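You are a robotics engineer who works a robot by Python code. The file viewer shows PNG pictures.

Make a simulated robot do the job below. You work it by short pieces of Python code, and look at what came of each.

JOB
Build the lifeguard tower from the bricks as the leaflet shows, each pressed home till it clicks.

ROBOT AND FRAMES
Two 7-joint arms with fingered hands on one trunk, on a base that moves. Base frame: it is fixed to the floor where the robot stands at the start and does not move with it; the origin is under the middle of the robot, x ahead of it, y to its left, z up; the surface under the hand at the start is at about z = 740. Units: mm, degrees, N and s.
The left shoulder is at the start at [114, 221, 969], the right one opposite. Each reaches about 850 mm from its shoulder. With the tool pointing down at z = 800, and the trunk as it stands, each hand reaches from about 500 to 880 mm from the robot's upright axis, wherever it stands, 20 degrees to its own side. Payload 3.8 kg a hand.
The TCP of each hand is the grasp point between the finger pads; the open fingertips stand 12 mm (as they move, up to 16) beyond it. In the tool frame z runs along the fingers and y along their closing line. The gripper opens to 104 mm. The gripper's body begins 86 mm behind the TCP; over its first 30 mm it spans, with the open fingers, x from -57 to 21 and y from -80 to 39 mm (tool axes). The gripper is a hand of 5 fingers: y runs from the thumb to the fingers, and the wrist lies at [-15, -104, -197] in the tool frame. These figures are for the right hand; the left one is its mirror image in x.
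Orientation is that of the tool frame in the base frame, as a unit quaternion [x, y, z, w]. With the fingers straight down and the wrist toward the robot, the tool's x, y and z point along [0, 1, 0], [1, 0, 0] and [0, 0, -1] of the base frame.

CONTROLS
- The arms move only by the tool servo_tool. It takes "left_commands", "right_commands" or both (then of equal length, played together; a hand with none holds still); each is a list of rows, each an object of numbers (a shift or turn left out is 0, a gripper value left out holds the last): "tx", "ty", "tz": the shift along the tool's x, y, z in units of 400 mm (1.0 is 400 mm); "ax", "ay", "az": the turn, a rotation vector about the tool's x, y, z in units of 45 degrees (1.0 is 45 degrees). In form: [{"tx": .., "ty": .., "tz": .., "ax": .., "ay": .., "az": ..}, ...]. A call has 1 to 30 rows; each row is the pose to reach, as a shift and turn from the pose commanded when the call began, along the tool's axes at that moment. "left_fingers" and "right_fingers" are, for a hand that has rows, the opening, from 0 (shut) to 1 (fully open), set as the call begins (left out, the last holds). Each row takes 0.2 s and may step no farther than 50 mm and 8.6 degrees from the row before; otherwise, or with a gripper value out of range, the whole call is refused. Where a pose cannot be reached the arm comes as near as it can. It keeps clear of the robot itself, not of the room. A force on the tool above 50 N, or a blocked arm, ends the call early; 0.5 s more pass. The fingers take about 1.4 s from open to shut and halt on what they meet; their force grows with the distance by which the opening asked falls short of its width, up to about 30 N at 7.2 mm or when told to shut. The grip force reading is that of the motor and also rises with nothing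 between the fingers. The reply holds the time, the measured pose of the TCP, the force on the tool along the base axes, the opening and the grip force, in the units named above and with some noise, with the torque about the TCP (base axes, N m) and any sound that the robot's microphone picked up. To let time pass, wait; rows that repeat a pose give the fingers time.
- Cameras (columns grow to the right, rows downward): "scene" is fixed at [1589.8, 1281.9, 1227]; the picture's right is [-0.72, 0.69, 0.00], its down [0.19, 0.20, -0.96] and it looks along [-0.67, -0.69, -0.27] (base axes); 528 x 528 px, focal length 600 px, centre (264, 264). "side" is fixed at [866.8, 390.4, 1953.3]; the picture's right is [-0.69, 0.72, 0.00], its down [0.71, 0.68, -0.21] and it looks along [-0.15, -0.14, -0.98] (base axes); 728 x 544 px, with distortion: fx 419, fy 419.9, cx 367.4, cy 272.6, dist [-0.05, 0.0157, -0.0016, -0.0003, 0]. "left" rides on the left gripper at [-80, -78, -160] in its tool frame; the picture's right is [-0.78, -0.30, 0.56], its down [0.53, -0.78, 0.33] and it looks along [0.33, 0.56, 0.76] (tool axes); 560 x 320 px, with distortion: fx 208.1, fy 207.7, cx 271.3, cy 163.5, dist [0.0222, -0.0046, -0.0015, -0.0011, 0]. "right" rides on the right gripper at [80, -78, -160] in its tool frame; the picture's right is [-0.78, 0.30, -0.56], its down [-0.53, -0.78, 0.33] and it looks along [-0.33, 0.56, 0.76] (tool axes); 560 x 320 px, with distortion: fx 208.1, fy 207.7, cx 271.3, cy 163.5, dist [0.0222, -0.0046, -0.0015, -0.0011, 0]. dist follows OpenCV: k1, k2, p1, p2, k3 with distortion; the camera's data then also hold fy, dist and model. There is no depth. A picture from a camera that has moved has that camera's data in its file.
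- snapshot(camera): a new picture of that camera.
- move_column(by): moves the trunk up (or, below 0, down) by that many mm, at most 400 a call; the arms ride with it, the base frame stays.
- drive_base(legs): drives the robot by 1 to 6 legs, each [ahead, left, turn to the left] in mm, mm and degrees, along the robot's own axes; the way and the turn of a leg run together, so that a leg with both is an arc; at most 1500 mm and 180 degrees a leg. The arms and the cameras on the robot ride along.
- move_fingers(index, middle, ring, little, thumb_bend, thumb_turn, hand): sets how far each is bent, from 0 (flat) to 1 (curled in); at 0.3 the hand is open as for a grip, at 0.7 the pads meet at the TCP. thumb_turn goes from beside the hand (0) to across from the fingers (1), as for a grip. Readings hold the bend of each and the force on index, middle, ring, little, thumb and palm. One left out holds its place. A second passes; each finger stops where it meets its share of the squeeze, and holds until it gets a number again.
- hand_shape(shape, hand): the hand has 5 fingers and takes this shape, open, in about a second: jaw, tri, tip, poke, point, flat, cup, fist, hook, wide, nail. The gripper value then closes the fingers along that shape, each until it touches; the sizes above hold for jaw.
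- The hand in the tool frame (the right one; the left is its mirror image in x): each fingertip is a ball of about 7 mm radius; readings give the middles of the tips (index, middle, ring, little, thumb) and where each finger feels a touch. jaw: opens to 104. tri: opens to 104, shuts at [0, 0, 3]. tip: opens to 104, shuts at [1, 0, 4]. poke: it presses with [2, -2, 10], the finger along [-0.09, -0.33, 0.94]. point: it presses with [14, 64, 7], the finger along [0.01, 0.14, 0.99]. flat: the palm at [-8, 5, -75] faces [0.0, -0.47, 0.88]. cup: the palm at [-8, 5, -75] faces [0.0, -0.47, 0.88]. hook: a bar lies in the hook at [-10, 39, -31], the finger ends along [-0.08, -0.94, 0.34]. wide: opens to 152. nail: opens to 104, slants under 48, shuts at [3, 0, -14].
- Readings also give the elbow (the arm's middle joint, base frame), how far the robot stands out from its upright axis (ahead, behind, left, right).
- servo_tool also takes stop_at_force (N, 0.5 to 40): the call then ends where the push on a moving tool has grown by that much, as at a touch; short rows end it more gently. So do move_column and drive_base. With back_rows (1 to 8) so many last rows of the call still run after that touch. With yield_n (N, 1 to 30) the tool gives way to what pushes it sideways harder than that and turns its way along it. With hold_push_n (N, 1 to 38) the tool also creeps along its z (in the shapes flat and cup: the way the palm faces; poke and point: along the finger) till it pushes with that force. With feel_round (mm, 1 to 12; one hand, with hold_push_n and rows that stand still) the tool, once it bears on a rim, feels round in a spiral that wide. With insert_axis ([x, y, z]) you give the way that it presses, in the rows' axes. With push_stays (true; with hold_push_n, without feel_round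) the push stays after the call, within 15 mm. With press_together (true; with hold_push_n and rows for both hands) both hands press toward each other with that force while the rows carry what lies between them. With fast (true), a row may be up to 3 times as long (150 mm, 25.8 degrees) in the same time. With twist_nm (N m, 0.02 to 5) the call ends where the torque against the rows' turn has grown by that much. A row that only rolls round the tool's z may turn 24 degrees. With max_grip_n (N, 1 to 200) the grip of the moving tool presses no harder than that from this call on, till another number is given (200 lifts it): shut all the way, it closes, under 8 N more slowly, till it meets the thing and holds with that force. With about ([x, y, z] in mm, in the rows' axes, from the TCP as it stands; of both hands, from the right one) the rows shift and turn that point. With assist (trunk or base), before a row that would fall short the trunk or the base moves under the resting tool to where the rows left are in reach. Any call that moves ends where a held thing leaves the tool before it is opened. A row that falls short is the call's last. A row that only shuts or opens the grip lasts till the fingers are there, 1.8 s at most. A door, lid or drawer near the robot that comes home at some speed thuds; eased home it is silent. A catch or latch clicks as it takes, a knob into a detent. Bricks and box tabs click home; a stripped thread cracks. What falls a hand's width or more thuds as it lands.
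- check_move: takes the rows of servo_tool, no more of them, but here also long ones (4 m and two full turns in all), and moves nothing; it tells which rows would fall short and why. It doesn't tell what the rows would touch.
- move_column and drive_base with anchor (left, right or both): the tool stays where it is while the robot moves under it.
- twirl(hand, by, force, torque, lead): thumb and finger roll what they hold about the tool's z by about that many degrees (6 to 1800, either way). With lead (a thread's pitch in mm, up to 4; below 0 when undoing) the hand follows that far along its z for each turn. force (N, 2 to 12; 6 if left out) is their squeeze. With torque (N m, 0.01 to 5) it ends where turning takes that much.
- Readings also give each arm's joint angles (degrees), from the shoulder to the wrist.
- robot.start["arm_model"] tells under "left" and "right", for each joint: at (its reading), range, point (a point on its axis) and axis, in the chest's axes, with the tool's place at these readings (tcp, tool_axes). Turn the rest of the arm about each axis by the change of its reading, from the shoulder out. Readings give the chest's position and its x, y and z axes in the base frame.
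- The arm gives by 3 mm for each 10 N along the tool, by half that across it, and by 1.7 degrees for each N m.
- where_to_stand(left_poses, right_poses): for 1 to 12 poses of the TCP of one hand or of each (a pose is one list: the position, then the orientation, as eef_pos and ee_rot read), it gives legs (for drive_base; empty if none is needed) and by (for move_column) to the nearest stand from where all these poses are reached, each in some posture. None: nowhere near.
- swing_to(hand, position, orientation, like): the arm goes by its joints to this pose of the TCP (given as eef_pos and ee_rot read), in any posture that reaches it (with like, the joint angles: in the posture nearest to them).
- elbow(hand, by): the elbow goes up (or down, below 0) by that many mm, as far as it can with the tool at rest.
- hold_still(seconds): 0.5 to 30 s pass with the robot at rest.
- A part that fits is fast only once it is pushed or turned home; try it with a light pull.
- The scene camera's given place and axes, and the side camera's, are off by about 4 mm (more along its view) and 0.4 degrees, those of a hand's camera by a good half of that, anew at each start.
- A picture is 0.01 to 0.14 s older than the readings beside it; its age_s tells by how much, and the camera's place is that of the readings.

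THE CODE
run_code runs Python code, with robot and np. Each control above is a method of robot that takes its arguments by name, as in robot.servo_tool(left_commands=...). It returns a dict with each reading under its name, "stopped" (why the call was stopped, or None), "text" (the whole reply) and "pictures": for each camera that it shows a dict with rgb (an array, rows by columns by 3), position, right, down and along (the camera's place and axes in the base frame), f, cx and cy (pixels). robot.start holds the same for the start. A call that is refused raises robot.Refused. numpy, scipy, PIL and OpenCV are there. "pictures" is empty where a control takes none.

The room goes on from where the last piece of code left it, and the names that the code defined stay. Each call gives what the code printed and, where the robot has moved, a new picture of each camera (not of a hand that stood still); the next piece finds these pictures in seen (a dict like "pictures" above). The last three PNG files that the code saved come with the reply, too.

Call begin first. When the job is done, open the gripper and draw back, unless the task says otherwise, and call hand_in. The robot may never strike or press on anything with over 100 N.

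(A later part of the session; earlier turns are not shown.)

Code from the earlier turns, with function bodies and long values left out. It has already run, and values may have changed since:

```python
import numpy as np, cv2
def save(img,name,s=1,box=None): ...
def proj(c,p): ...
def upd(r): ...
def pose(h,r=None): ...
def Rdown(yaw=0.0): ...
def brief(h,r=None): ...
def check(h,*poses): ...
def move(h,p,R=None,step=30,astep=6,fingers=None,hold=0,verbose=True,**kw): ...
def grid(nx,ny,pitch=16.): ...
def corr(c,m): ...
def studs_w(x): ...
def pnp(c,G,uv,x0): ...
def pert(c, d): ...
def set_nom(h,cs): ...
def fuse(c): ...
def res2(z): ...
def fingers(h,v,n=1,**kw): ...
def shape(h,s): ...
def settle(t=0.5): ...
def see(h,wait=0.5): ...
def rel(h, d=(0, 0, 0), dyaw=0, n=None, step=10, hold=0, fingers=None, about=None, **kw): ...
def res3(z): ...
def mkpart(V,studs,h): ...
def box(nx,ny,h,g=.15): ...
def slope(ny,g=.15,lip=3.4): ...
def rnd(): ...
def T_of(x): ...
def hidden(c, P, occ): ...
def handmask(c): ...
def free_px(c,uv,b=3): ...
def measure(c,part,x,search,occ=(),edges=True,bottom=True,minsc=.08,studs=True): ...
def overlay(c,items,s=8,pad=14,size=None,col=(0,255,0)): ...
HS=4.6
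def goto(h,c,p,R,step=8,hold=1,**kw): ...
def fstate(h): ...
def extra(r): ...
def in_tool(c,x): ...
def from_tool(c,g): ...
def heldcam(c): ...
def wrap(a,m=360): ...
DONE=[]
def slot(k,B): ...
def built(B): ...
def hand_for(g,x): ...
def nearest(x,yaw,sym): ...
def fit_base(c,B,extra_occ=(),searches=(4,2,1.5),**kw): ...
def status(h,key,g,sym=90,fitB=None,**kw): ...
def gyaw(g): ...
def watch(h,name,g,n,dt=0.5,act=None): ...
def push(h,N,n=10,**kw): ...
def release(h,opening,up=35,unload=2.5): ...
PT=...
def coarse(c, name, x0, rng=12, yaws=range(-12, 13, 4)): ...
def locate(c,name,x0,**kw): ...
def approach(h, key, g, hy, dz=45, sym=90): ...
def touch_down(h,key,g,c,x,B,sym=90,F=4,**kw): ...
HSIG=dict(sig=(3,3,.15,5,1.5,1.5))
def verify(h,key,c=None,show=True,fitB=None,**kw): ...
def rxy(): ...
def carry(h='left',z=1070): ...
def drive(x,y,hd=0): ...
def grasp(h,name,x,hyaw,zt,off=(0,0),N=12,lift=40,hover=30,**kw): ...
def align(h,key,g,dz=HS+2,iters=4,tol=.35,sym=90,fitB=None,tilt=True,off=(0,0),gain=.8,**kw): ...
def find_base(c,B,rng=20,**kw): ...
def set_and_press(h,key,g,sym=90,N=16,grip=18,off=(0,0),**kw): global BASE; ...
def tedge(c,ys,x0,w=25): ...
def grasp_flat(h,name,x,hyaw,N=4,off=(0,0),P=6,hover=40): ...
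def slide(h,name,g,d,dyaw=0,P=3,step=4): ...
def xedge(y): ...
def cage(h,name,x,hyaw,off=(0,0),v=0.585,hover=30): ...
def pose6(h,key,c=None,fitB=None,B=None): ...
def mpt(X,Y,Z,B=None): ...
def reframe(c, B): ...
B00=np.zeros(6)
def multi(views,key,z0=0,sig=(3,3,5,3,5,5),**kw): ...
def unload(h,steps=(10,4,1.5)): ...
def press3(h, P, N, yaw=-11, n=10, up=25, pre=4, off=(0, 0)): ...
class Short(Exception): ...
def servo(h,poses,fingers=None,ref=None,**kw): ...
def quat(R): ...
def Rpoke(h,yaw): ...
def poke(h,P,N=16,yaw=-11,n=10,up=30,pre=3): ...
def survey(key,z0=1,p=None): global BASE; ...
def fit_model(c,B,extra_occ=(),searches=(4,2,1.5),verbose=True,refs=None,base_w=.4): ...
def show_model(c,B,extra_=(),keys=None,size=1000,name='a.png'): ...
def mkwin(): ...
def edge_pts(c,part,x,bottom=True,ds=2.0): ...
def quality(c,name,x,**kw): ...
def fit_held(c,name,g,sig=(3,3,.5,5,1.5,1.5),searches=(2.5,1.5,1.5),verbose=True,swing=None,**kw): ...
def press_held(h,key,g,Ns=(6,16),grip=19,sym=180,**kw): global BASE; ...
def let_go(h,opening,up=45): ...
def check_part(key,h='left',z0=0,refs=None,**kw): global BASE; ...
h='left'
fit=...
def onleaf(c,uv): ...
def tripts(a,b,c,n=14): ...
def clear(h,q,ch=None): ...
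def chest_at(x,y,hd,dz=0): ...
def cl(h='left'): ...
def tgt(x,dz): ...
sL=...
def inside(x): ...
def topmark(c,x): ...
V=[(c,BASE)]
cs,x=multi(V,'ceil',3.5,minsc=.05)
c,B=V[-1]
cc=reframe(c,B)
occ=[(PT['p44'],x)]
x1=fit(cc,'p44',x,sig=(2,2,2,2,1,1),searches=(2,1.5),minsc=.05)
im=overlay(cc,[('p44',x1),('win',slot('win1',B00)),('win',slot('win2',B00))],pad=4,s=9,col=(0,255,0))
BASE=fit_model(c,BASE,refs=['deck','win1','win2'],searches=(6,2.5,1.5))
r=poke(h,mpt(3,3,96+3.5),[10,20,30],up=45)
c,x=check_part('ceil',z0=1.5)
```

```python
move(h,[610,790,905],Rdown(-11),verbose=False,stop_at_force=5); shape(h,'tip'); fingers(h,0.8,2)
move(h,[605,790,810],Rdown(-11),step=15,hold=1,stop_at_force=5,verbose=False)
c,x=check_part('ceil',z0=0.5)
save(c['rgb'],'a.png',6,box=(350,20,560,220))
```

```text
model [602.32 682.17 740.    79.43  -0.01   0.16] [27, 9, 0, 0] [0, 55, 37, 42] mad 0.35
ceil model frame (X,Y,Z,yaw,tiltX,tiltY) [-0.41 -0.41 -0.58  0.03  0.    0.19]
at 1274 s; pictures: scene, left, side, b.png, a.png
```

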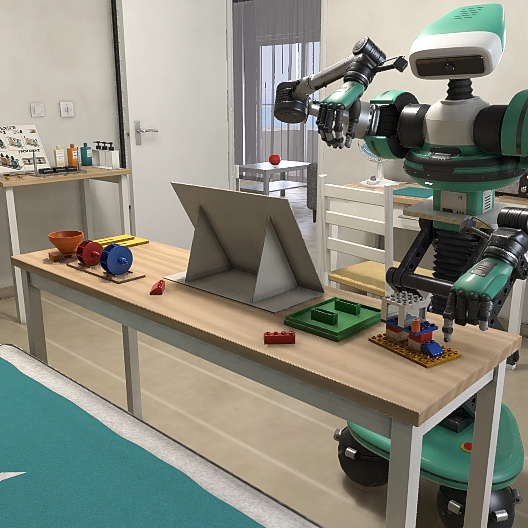

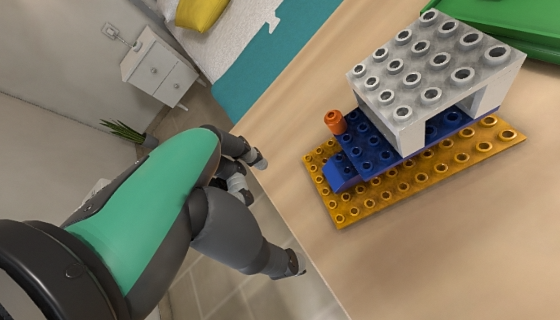

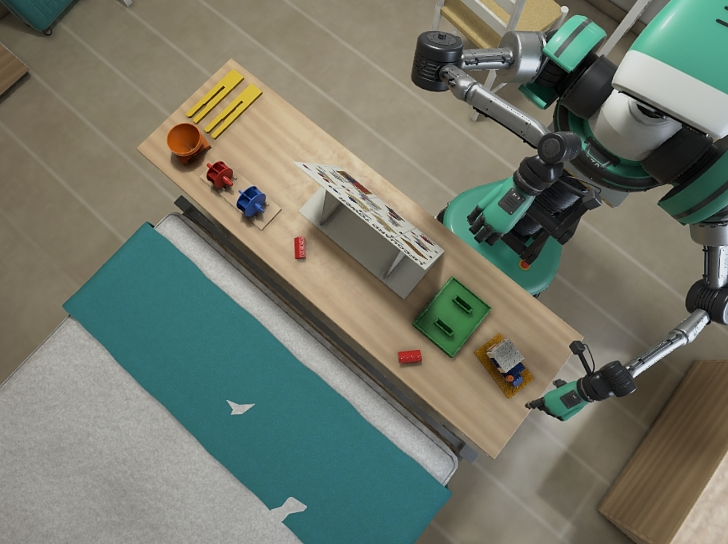

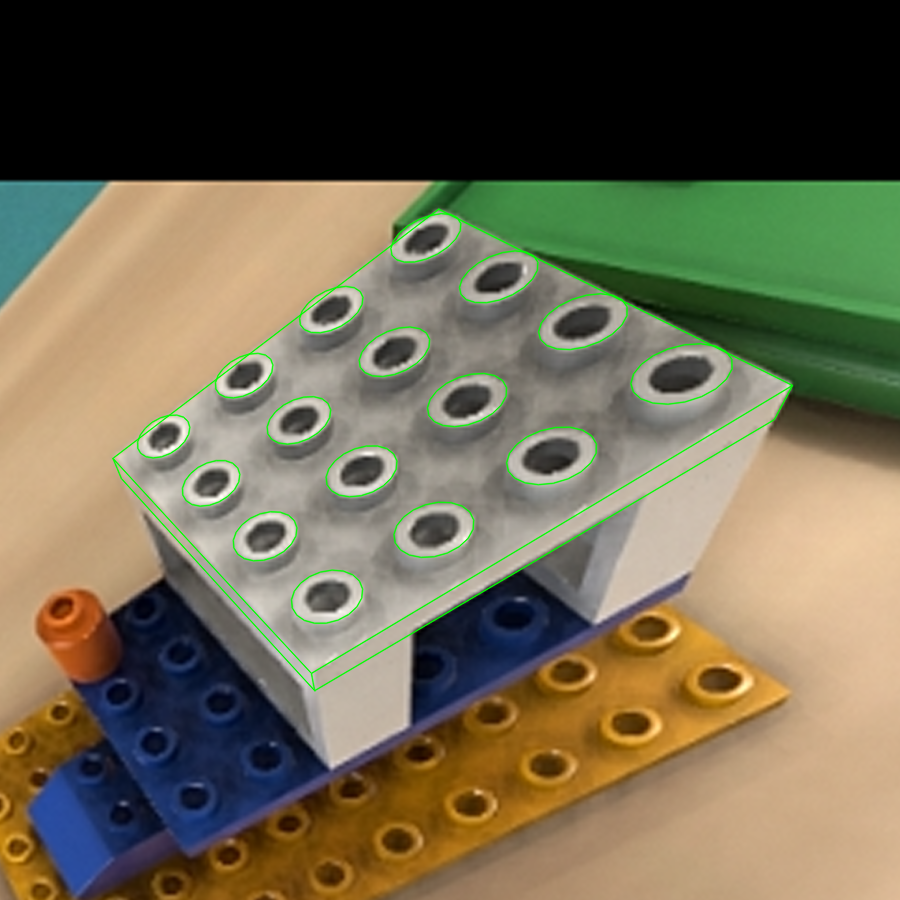

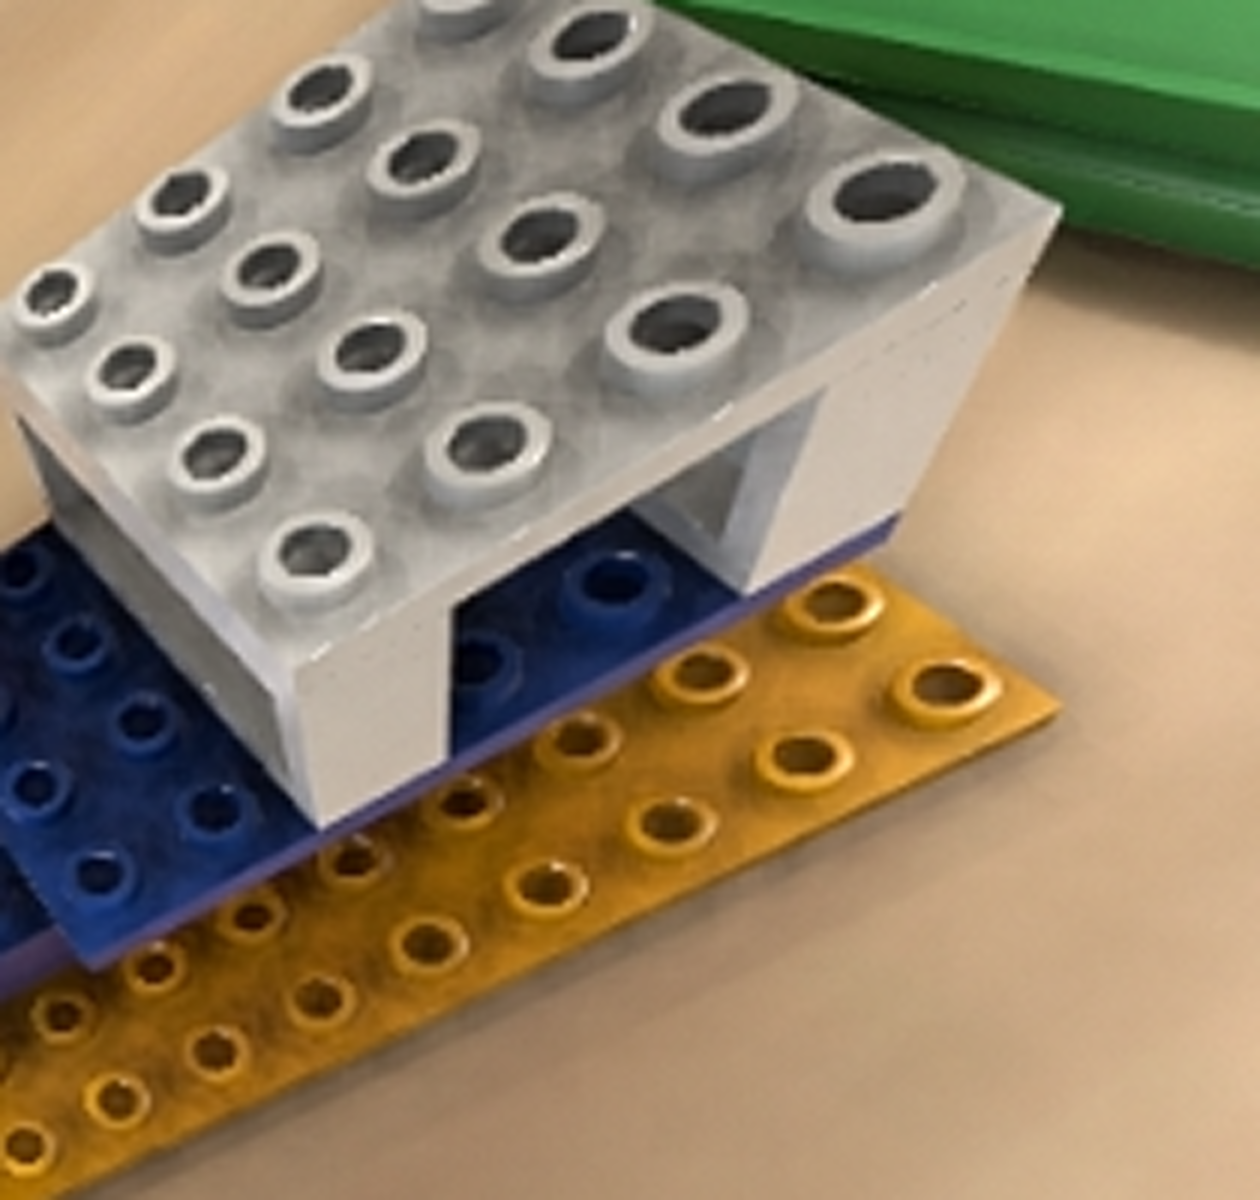

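```python
move(h,[605,790,920],Rdown(-11),verbose=False)
drive(110,380,0); print(brief(h),cl())
print(check(h,([765,470,880],Rdown(-40)),([772,471,754],Rdown(-40.5))))
move(h,[765,500,890],Rdown(-40),step=20,verbose=False,stop_at_force=6)
move(h,[771,471,800],Rdown(-40.5),step=15,hold=1,stop_at_force=5); print(cl())
c=see(h); sL=locate(c,'s24',sL,rng=6)
g=grasp(h,'s24',sL,90,14.5,off=(-1.5,0),N=12,lift=40,hover=28); print(cl())
```

```text
at [111.  375.9  -0.1] None 
left p=[675.7 710.2 920.1] yaw=-11.0 z=[-0.005, -0.004, -1.0] F=[-0.7, 0.1, 0.1] gap=83.9 grip=0.0 stop=None [ 40.  56. -20. 101.  57. -74.  10.] {'upper': 534, 'fore': 420, 'hand': 377, 'cam': 315} elbow [ 277.  836. 1016.]
every row is in reach
left fingertips at the last pose, as now bent (base frame): [[810.0, 438.0, 751.0], [776.0, 479.0, 803.0], [784.0, 493.0, 811.0], [791.0, 503.0, 817.0], [735.0, 503.0, 752.0]]
left p=[771.3 469.6 800.2] yaw=-40.4 z=[-0.001, -0.007, -1.0] F=[0.3, 0.4, -0.2] gap=83.9 grip=0.1 stop=None
[ 58.  18. -41.  62.  52. -61. -18.] {'upper': 377, 'fore': 221, 'hand': 216, 'cam': 129} elbow [393. 668. 982.]
s24 [769.69 468.76 740.4  229.46   0.     0.  ] studs [4] edges [145] mad 0.27
s24 [770.08 468.07 740.4  229.69   0.     0.  ] studs [4] edges [146] mad 0.2
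 off [ 0.14 -0.21 -0.35]
gap 57.3 grip 11.8 ff [11.9, 0.0, 0.0, 0.1, 11.9, 0.0] tips [[-0.7, 33.5, 3.6], [8.4, -1.3, -58.8], [26.0, -4.7, -64.7], [36.7, -4.9, -70.3], [-0.1, -39.2, 2.9]] touch [[-0.4, 30.5, 3.4], None, None, None, [0.4, -33.8, 3.3]] F [0.5, -0.1, 0.4] M [0.01, 0.01, -0.03] 
s24 [769.04 470.88 740.27 229.21   1.15   0.49] studs [4] edges [128] mad 0.18
gripped [-1.2  -2.35 15.07]

s24 [ 768.95  470.9   780.4  -130.09    1.01    0.6 ] studs [4] edges [114] mad 0.21
lifted [-1.52 -2.14 15.22] gap 57.0 grip 12.5 ff [12.0, 0.0, 0.0, 0.1, 12.0, 0.1] tips [[-0.4, 34.0, 4.0], [8.4, -1.3, -58.8], [26.0, -4.7, -64.7], [36.7, -4.9, -70.3], [-1.3, -38.4, 3.1]] touch [[0.2, 29.8, 4.7], None, None, None, [-0.7, -33.3, 2.6]] F [0.1, 0.9, -0.3] M [0.05, -0.04, 0.01]
[ 57.  17. -40.  62.  51. -60. -18.] {'upper': 376, 'fore': 219, 'hand': 216, 'cam': 128} elbow [392. 667. 980.]
at 1302 s; pictures: scene, right, left, side, a.png
```

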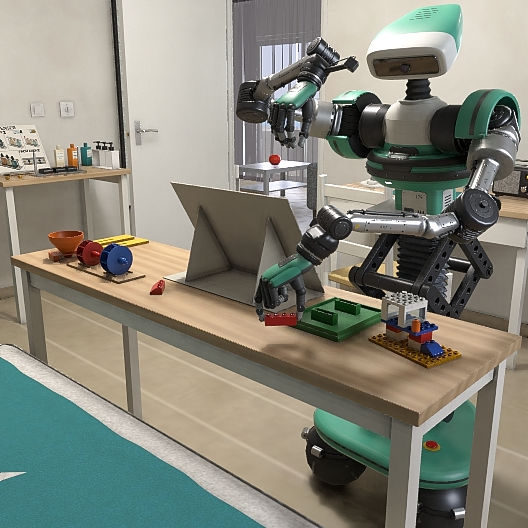

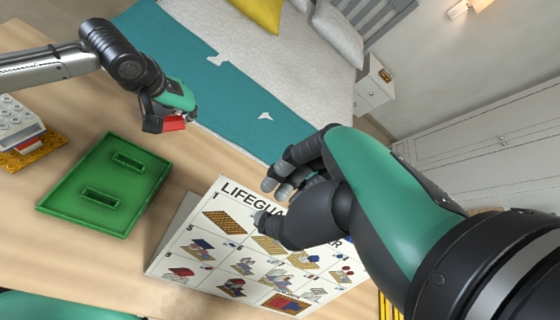

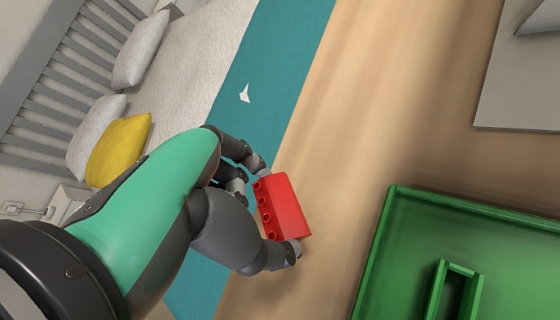

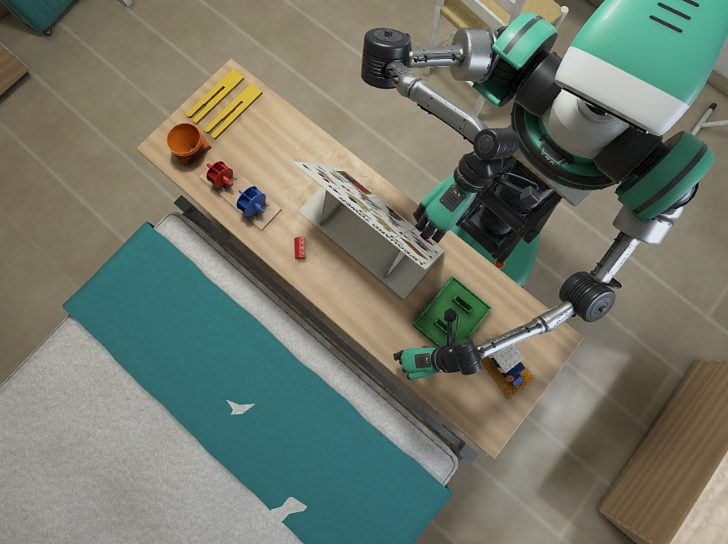

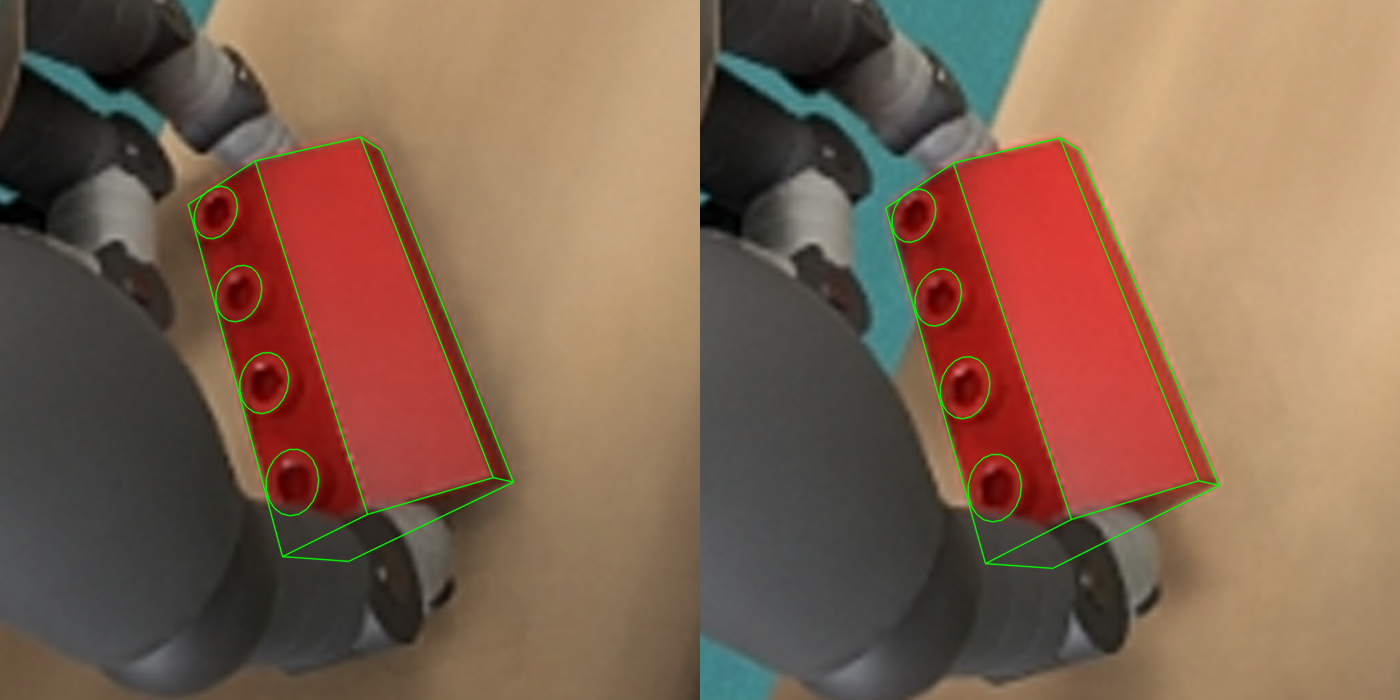

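```python
move(h,[735,560,915],Rdown(-11),step=18,verbose=False,stop_at_force=6)
drive(45,450,0); print(brief(h),cl())
r=approach(h,'roof1',g,-11,dz=40,sym=360); print(cl())
c=see(h); x=fit_held(c,'s24',g,**HSIG); g=in_tool(c,x); print(g[0])
BASE=fit_model(c,BASE,[(PT['s24'],x)],searches=(6,2.5,1.5))
show_model(c,BASE,[('s24',x)],keys=['ceil','win1'])
```

```text
at [ 44.4 449.2   0. ] None 
left p=[666.8 634.2 916.5] yaw=-11.1 z=[0.001, -0.002, -1.0] F=[-0.6, 0.6, -0.2] gap=57.5 grip=12.3 stop=None [ 55.  32. -34.  92.  38. -80.  20.] {'upper': 551, 'fore': 349, 'hand': 304, 'cam': 244} elbow [298. 817. 992.]
left p=[597.2 636.3 890.1] yaw=-10.5 z=[0.016, -0.01, -1.0] F=[-0.1, -0.6, 0.0] gap=57.5 grip=11.8 stop=None
[ 41.  41. -31. 110.  37. -80.  28.] {'upper': 593, 'fore': 361, 'hand': 298, 'cam': 261} elbow [244. 852. 970.]
s24 [ 595.35  636.25  874.42 -101.36    0.22   -0.58] studs [4] edges [102] mad 0.2
[-0.44 -2.47 15.23]
model [601.14 681.83 740.27  79.36  -0.01   0.04] [16, 0, 0, 0, 5] [0, 30, 20, 35, 52] mad 0.25
at 1314 s; pictures: scene, right, left, side, a.png
```

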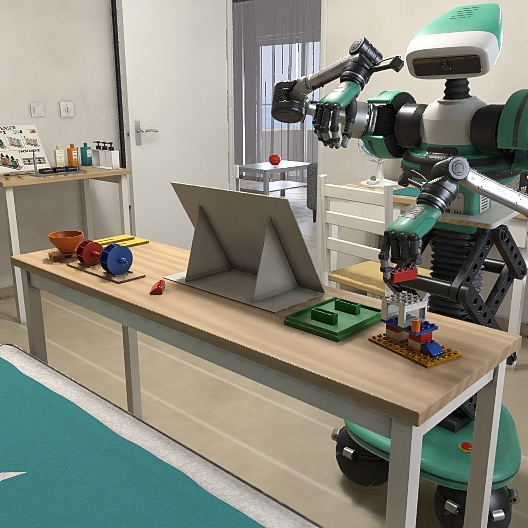

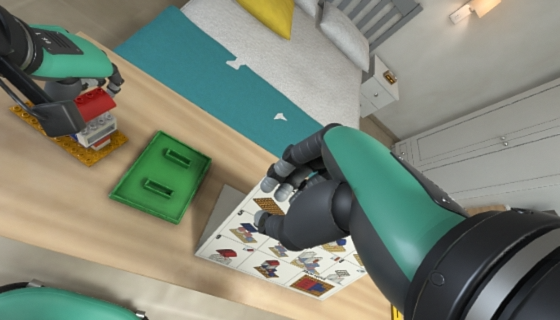

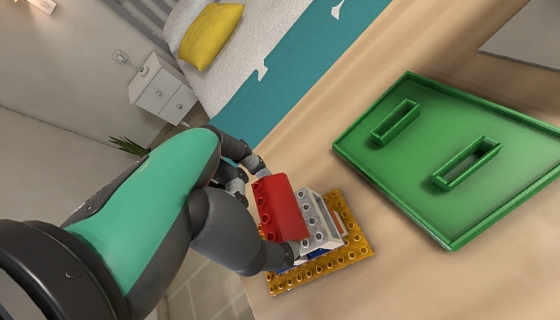

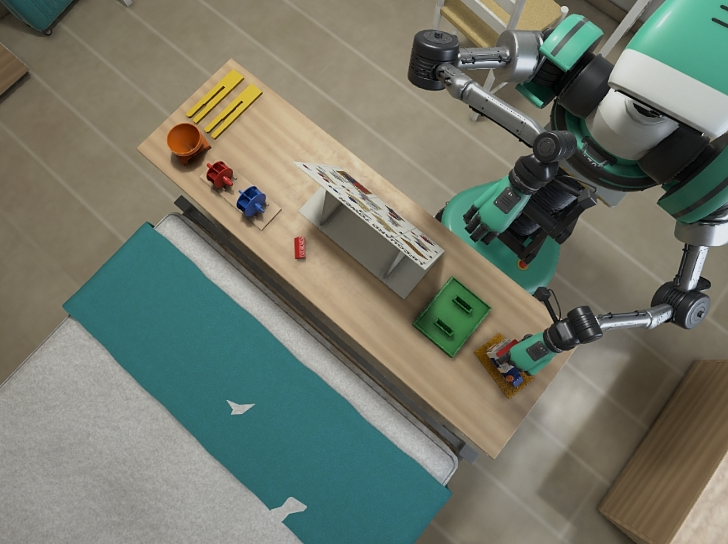

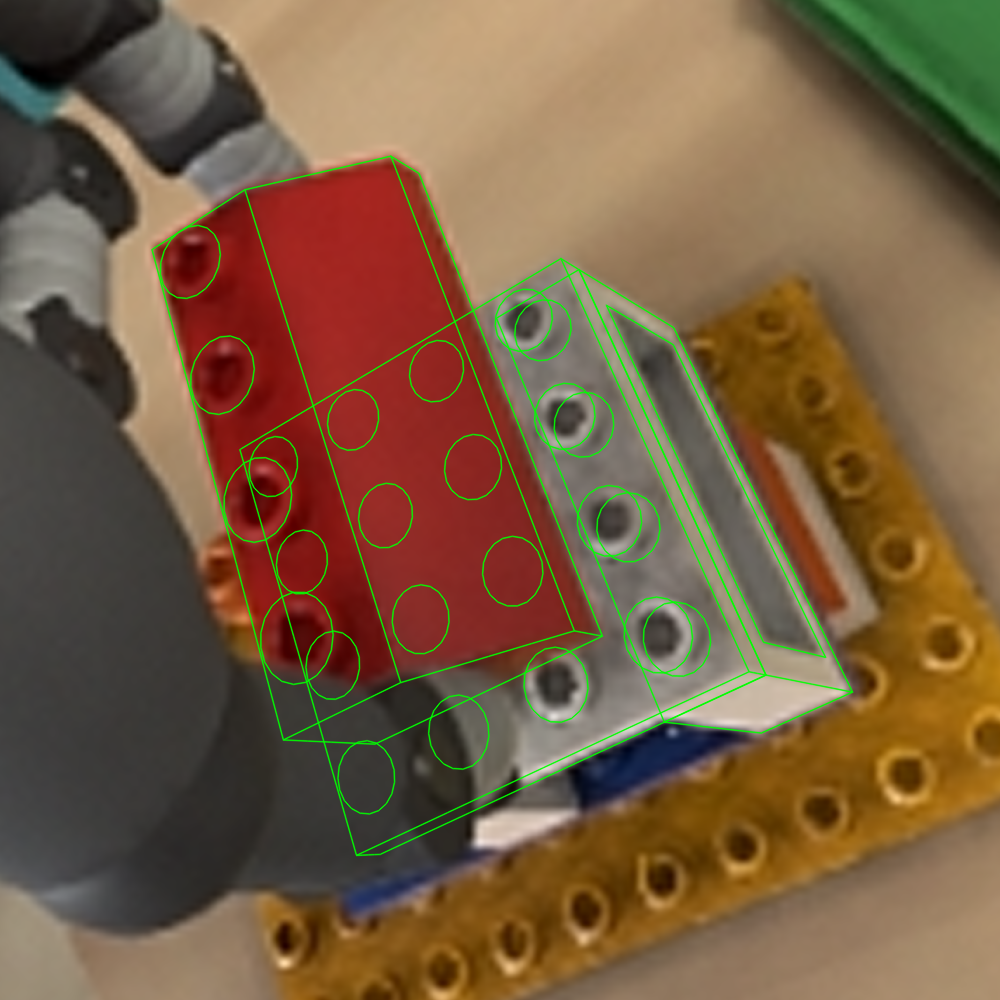

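```python
SS=dict(swing=(-2.5,0,2.5),sig=(3,3,.15,5,3,3))
c,x,B,g=align(h,'roof1',g,dz=22,iters=2,sym=360,fitB=fit_model,**SS); BASE=B
c,x,B,g=align(h,'roof1',g,dz=HS+2.2,iters=4,tol=.3,sym=360,fitB=fit_model,**SS); BASE=B
o1=overlay(c,[('s24',x),('p44',slot('ceil',B))],pad=15,size=750)
o=touch_down(h,'roof1',g,c,x,B,sym=360,F=2.5,fitB=fit_model,**SS)
if o: c,x,B,g=o; BASE=B
print(fstate(h),cl())
save(np.hstack([o1,overlay(c,[('s24',x),('p44',slot('ceil',B))],pad=15,size=750)]),'a.png')
```

```text
err [ 3.08  1.58 38.06 -0.54  0.08 -0.6 ] in tool [-0.48 -2.44 15.22] B [601.13 681.75 740.33  79.35]
err [-1.23 -0.92 22.26  0.41  0.28 -0.46] in tool [-0.93 -2.61 15.24] B [602.23 681.96 740.74  79.43]
err [ 0.11  0.15 21.54 -0.15 -0.28 -0.03] in tool [-1.01 -2.64 15.26] B [601.55 682.56 740.26  79.54]
err [-0.02  0.08 21.67  0.01 -0.53  0.2 ] in tool [-1.1  -2.69 15.19] B [601.58 682.58 740.21  79.55]
err [ 0.55 -0.32  6.95 -0.25 -0.46 -0.2 ] in tool [-1.21 -2.69 15.21] B [602.1  682.42 740.91  79.56]
err [-0.3  -0.96  6.87 -0.2  -0.38  0.34] in tool [-1.3  -2.77 15.21] B [601.23 681.89 741.02  79.4 ]
err [-0.48  0.18  6.9   0.43  0.53  0.16] in tool [-1.19 -2.9  15.18] B [600.96 682.08 740.95  79.46]
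err [ 0.14  0.04  6.51 -0.26 -0.04 -0.63] in tool [-1.22 -2.72 15.19] B [601.95 682.72 740.68  79.39]
left p=[597.1 635.9 854.1] yaw=-10.6 z=[0.013, 0.003, -1.0] F=[-0.4, 0.6, 1.4] gap=57.2 grip=12.1 stop=stopped stopped in row 11 (left hand): the force on the tool changed
err [-0.12 -0.68  2.95  0.28 -3.39  1.36] in tool [-2.46 -3.09 15.02] B [602.25 681.73 740.26  79.39] tcp [596.55 635.51 854.19] F [0.3, -0.8, 1.7]
gap 57.4 grip 12.0 ff [12.1, 0.1, 0.0, 0.0, 11.6, 0.1] tips [[-0.3, 33.5, 3.8], [8.4, -1.3, -58.8], [26.0, -4.7, -64.7], [36.7, -4.9, -70.3], [0.0, -39.1, 3.2]] touch [[0.4, 29.2, 3.6], None, None, None, [0.4, -35.0, 2.8]] F [0.3, -0.8, 1.7] M [0.04, 0.03, 0.04] [ 38.  40. -32. 109.  34. -76.  28.] {'upper': 595, 'fore': 352, 'hand': 300, 'cam': 252} elbow [234. 850. 961.]
at 1327 s; pictures: scene, left, side, a.png
```

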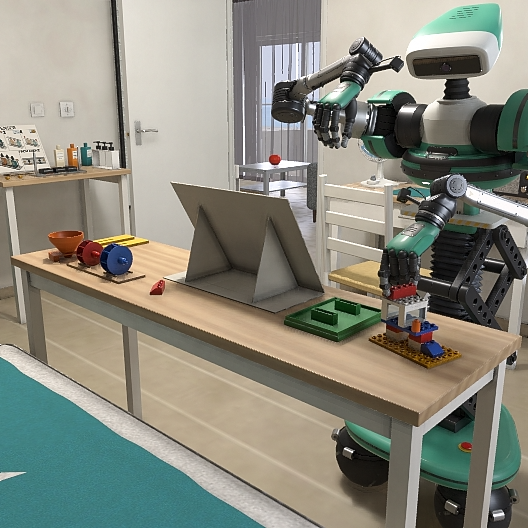

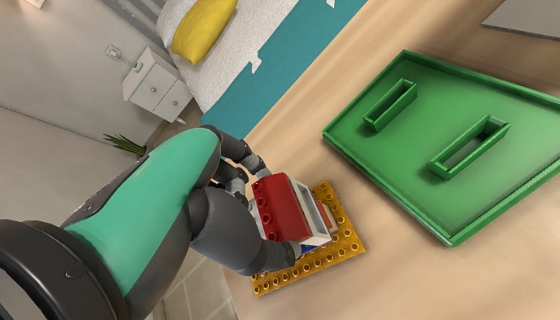

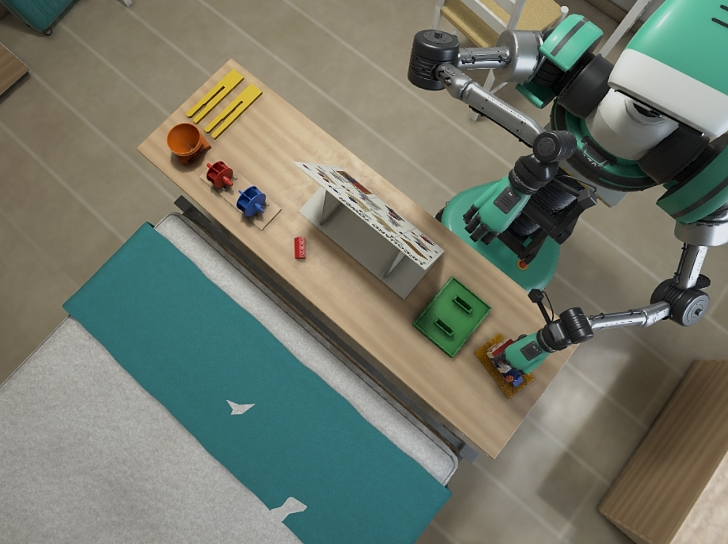

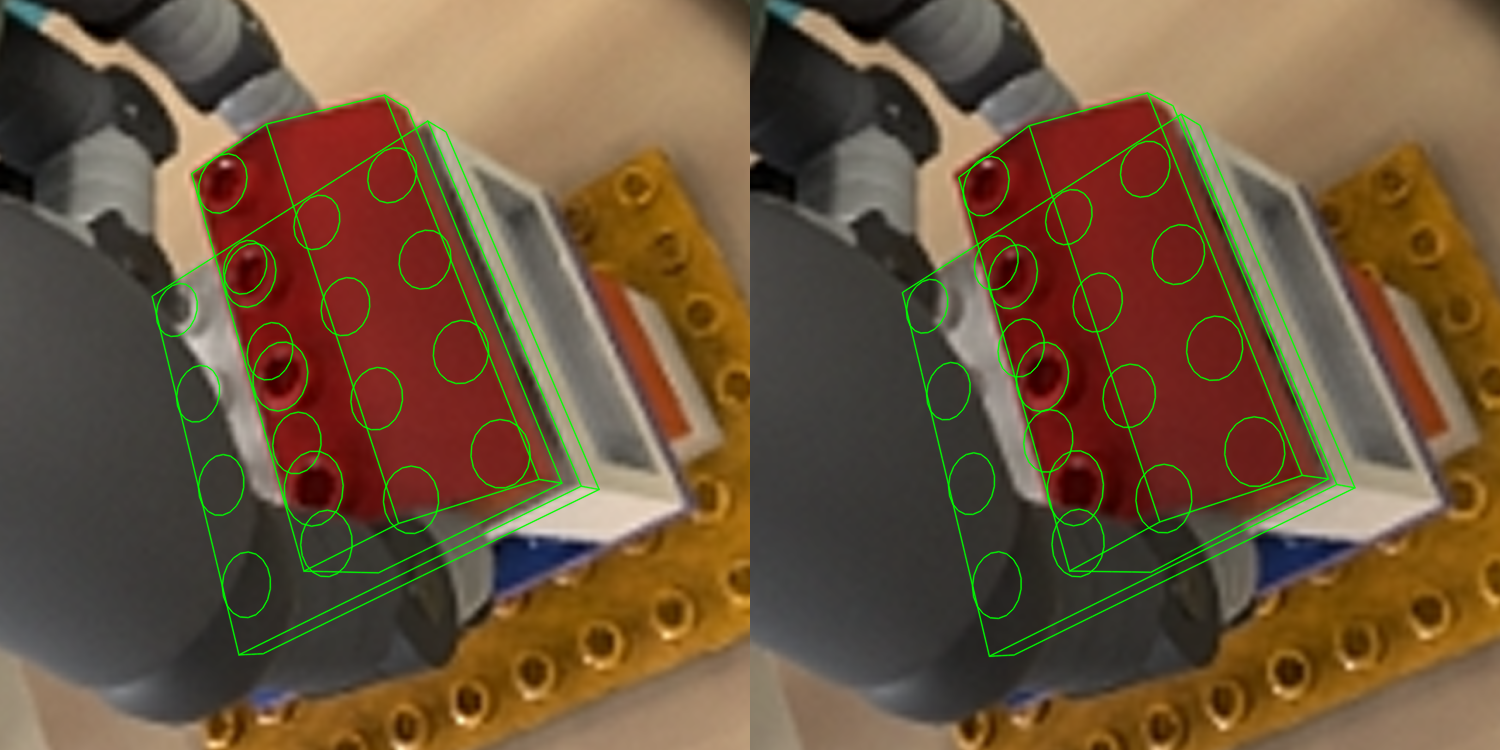

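```python
r=push(h,7,8); print(fstate(h))
c,x,B,g=status(h,'roof1',g,sym=360,fitB=fit_model,**SS); BASE=B
o1=overlay(c,[('s24',x)],pad=10,size=800); o2=overlay(c,[('s24',x)],pad=10,size=800,col=(0,255,0))
pts=proj(c,PT['s24']['V']@T_of(x)[1].T+T_of(x)[0]); lo=(pts.min(0)-12).astype(int)
raw=cv2.resize(c['rgb'][lo[1]:lo[1]+95,lo[0]-8:lo[0]+87],(800,800),interpolation=cv2.INTER_CUBIC)
save(np.hstack([o1,raw]),'a.png')
```

```text
push 7 left p=[595.9 635.7 852.7] yaw=-10.6 z=[0.016, 0.003, -1.0] F=[-0.2, -0.6, 6.1] gap=57.4 grip=12.7 stop=None | 
gap 57.4 grip 12.7 ff [12.0, 0.0, 0.1, 0.0, 12.2, 0.0] tips [[-0.3, 33.5, 3.8], [8.4, -1.3, -58.8], [26.0, -4.7, -64.7], [36.7, -4.9, -70.3], [0.0, -39.1, 3.2]] touch [[0.8, 29.0, 3.9], None, None, None, [-0.6, -35.3, 3.3]] F [-0.2, -0.6, 6.1] M [0.01, 0.08, -0.02]
err [ 0.22 -0.53  2.28  0.14 -3.68  0.9 ] in tool [-2.23 -2.86 14.8 ] B [601.67 682.02 740.18  79.35] tcp [595.95 635.89 853.27] F [-0.3, 0.5, 5.3]
at 1329 s; pictures: scene, side, a.png
```

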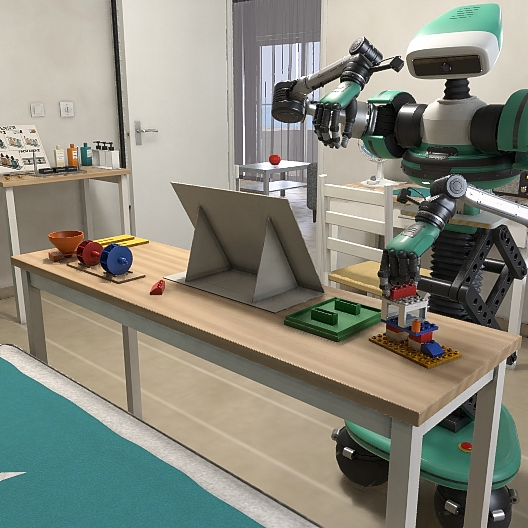

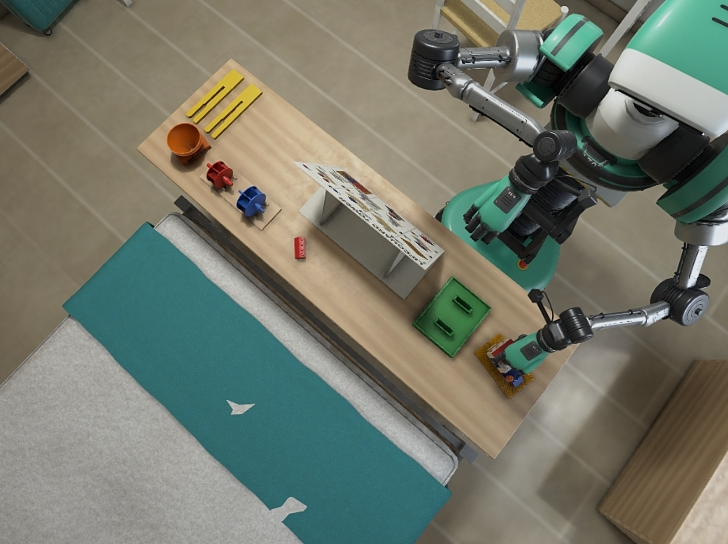

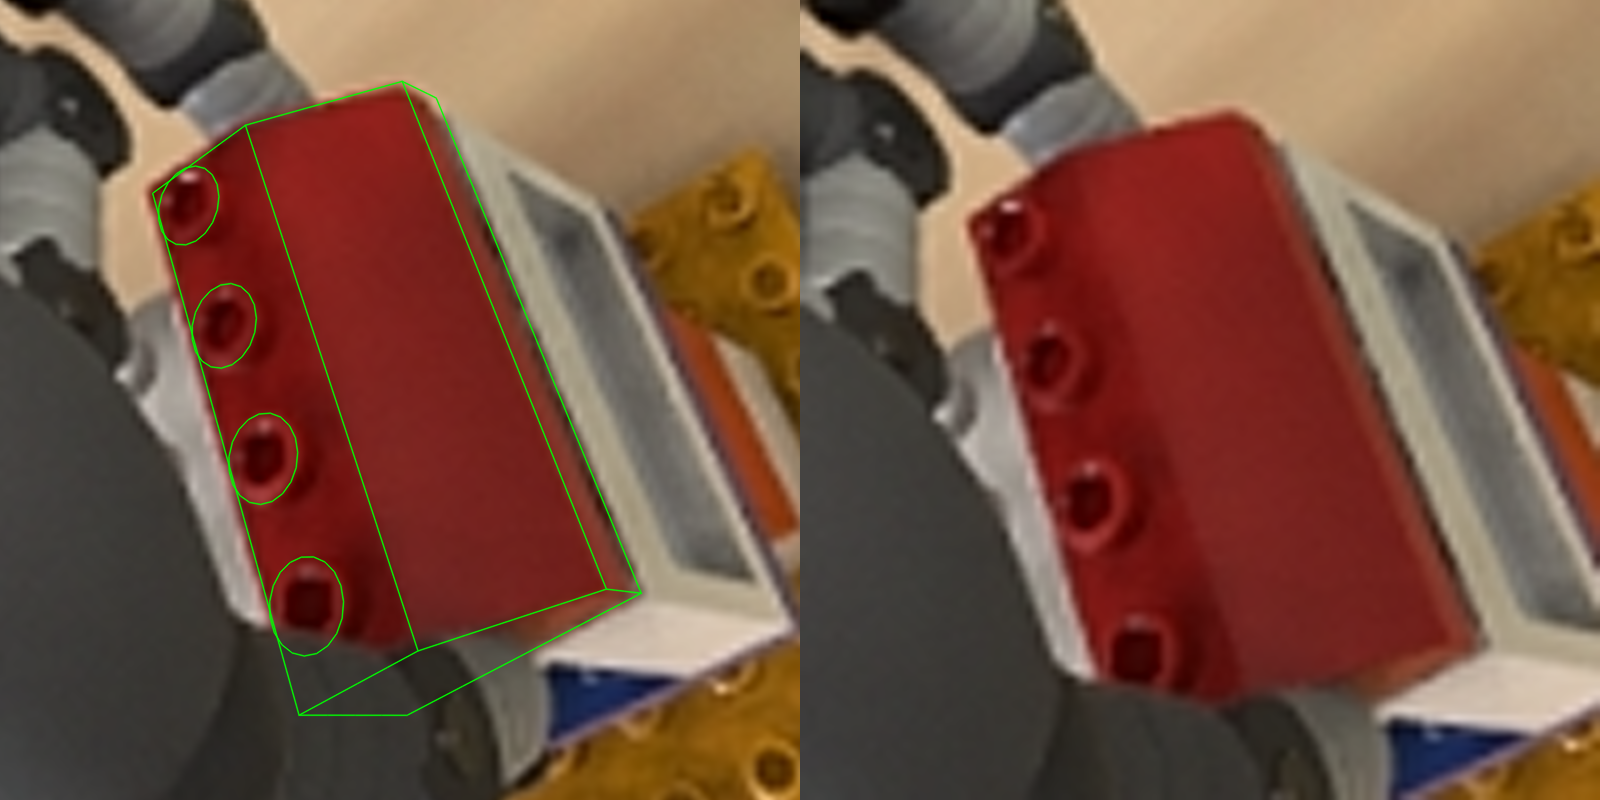

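```python
txt=''
for f,gr in [(16,20),(24,28),(29,200)]:
    r=push(h,f,8,max_grip_n=gr); txt+=r['text']; print('   ',fstate(h))
    if 'click' in txt or r['stopped']: break
c=see(h); x=fit_held(c,'s24',g,sig=(3,3,1.5,5,1,1)); print(in_tool(c,x)[0])
B=fit_model(c,BASE,[(PT['s24'],x)]); BASE=B; print(x-nearest(slot('roof1',B),x[3],360))
o1=overlay(c,[('s24',slot('roof1',B))],pad=10,size=800)
raw=cv2.resize(c['rgb'][lo[1]:lo[1]+95,lo[0]-8:lo[0]+87],(800,800),interpolation=cv2.INTER_CUBIC)
save(np.hstack([o1,raw]),'a.png')
```

```text
push 16 left p=[596.7 635.6 852.1] yaw=-10.6 z=[0.02, 0.001, -1.0] F=[-1.2, 1.3, 16.7] gap=55.9 grip=19.6 stop=None | 
    gap 55.9 grip 19.6 ff [19.0, 0.0, 0.0, 0.1, 20.9, 0.0] tips [[-0.3, 33.5, 3.8], [8.4, -1.3, -58.8], [26.0, -4.7, -64.7], [36.7, -4.9, -70.3], [-0.1, -38.5, 3.4]] touch [[0.4, 29.2, 4.0], None, None, None, [-0.3, -34.9, 3.3]] F [-1.2, 1.3, 16.7] M [0.02, 0.14, -0.01]
push 24 left p=[598.1 638.5 849.3] yaw=-10.0 z=[0.021, 0.002, -1.0] F=[-0.5, 3.7, 23.4] gap=53.4 grip=28.4 stop=None | heard: click
    gap 53.4 grip 28.4 ff [28.1, 0.0, 0.0, 0.0, 28.8, 0.0] tips [[-6.2, 33.0, 4.2], [8.4, -1.3, -58.8], [26.0, -4.7, -64.7], [36.7, -4.9, -70.3], [-0.8, -38.0, 3.5]] touch [[-6.5, 29.4, 3.4], None, None, None, [-0.7, -34.5, 3.0]] F [-0.5, 3.7, 23.4] M [0.02, 0.23, 0.27]
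s24 [ 595.25  634.1   835.8  -103.54   -1.04   -0.12] studs [4] edges [116] mad 0.26
[-3.95 -1.87 13.55]
model [605.25 680.73 740.83  76.99   0.03   0.1 ] [16, 0, 0, 0, 0] [0, 7, 0, 114, 26] mad 0.24
[ 0.64  0.18 -1.03 -0.52 -1.07 -0.22]
at 1333 s; pictures: scene, left, side, a.png
```

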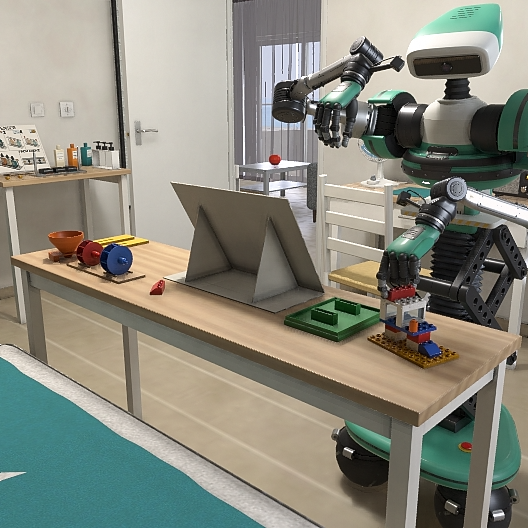

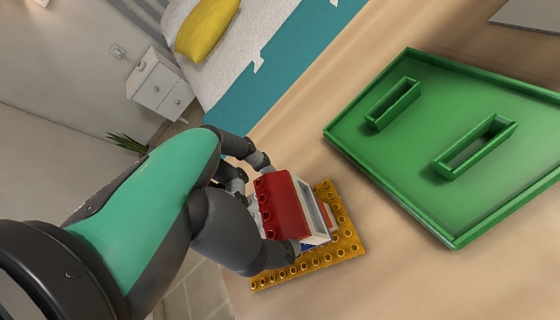

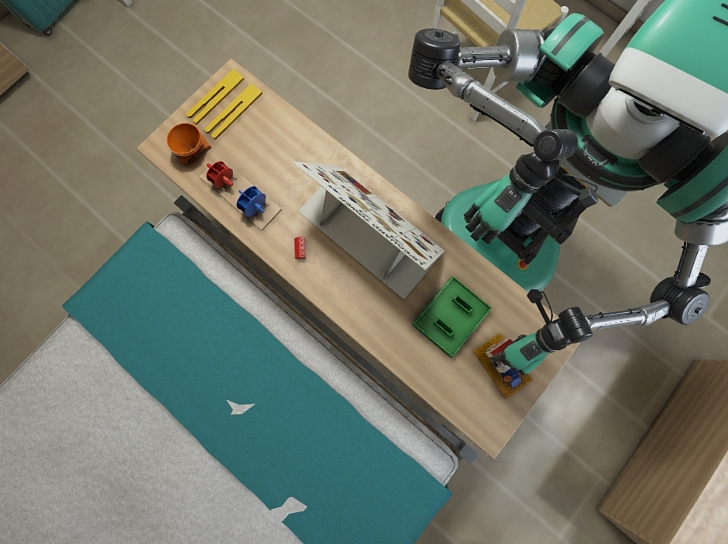

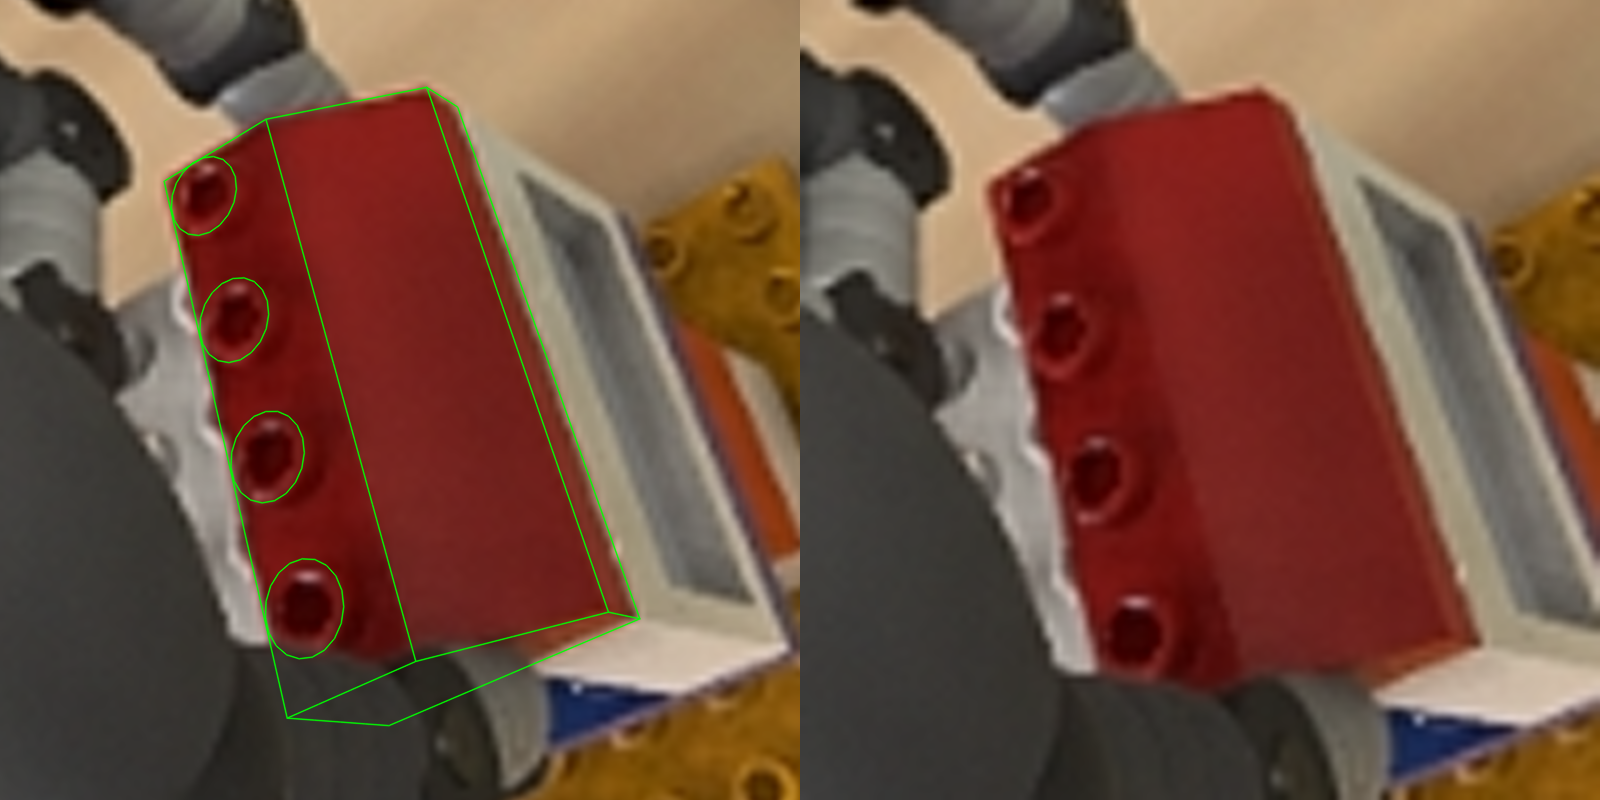

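```python
def ease(h):
    for f,gr in [(15,20),(8,13),(3,7),(1.5,5)]:
        r=push(h,f,5,max_grip_n=gr)
    print(fstate(h))
ease(h); r=fingers(h,0.76,4); print(fstate(h),extra(r))
r=rel(h,(0,0,55),step=5,stop_at_force=4); print(brief(h),extra(r))
DONE.append('roof1')
move(h,[615,720,915],Rdown(-11),hold=1,verbose=False,stop_at_force=5)
c=see(h); BASE=fit_model(c,BASE,refs=['deck','win1','win2','ceil'],searches=(7,3,1.5))
c,x=check_part('roof1'); show_model(c,BASE,keys=['deck','ceil','roof1','orange'])
```

```text
push 15 left p=[595.9 634.6 849.5] yaw=-10.6 z=[0.018, -0.0, -1.0] F=[0.1, -3.1, 14.0] gap=54.1 grip=20.1 stop=None | 
push 8 left p=[596.  634.7 849.9] yaw=-10.7 z=[0.017, 0.001, -1.0] F=[-0.7, -1.6, 7.0] gap=56.0 grip=13.1 stop=None | 
push 3 left p=[596.1 634.7 849.9] yaw=-10.6 z=[0.013, 0.0, -1.0] F=[1.7, 0.1, 3.1] gap=58.7 grip=6.7 stop=None | 
push 1.5 left p=[596.  634.7 850. ] yaw=-10.6 z=[0.013, 0.003, -1.0] F=[-0.5, 0.3, 1.0] gap=59.4 grip=4.9 stop=None | 
gap 59.4 grip 4.9 ff [5.0, 0.0, 0.0, 0.1, 5.3, 0.1] tips [[-1.6, 33.1, 4.1], [9.0, -2.1, -58.0], [26.0, -4.7, -64.7], [36.8, -5.6, -70.3], [2.2, -39.6, 2.7]] touch [[-0.4, 28.2, 3.1], None, None, None, [1.5, -33.1, 3.1]] F [-0.5, 0.3, 1.0] M [-0.04, -0.03, -0.03]
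gap 81.0 grip 0.0 ff [0.0, 0.0, 0.1, 0.1, 0.0, 0.0] tips [[-0.4, 46.8, 3.4], [9.3, -3.7, -48.0], [25.4, -6.8, -55.6], [36.0, -8.3, -61.8], [-0.6, -47.7, 3.1]] touch None F [0.8, -0.1, -0.2] M [0.01, 0.0, 0.02] 
left p=[594.9 635.8 904. ] yaw=-10.6 z=[0.013, 0.003, -1.0] F=[-0.4, -0.2, 0.6] gap=81.0 grip=0.1 stop=None 
model [604.09 683.49 740.17  77.5   -0.04   0.05] [19, 3, 0, 0, 8] [0, 59, 28, 28, 57] mad 0.29
model [604.08 683.5  740.16  77.5   -0.05   0.06] [19, 3, 0, 0, 8] [0, 57, 28, 28, 57] mad 0.19
roof1 model frame (X,Y,Z,yaw,tiltX,tiltY) [-0.01  0.01  0.09 -0.12  0.02 -0.13]
at 1348 s; pictures: scene, left, side, b.png, a.png
```

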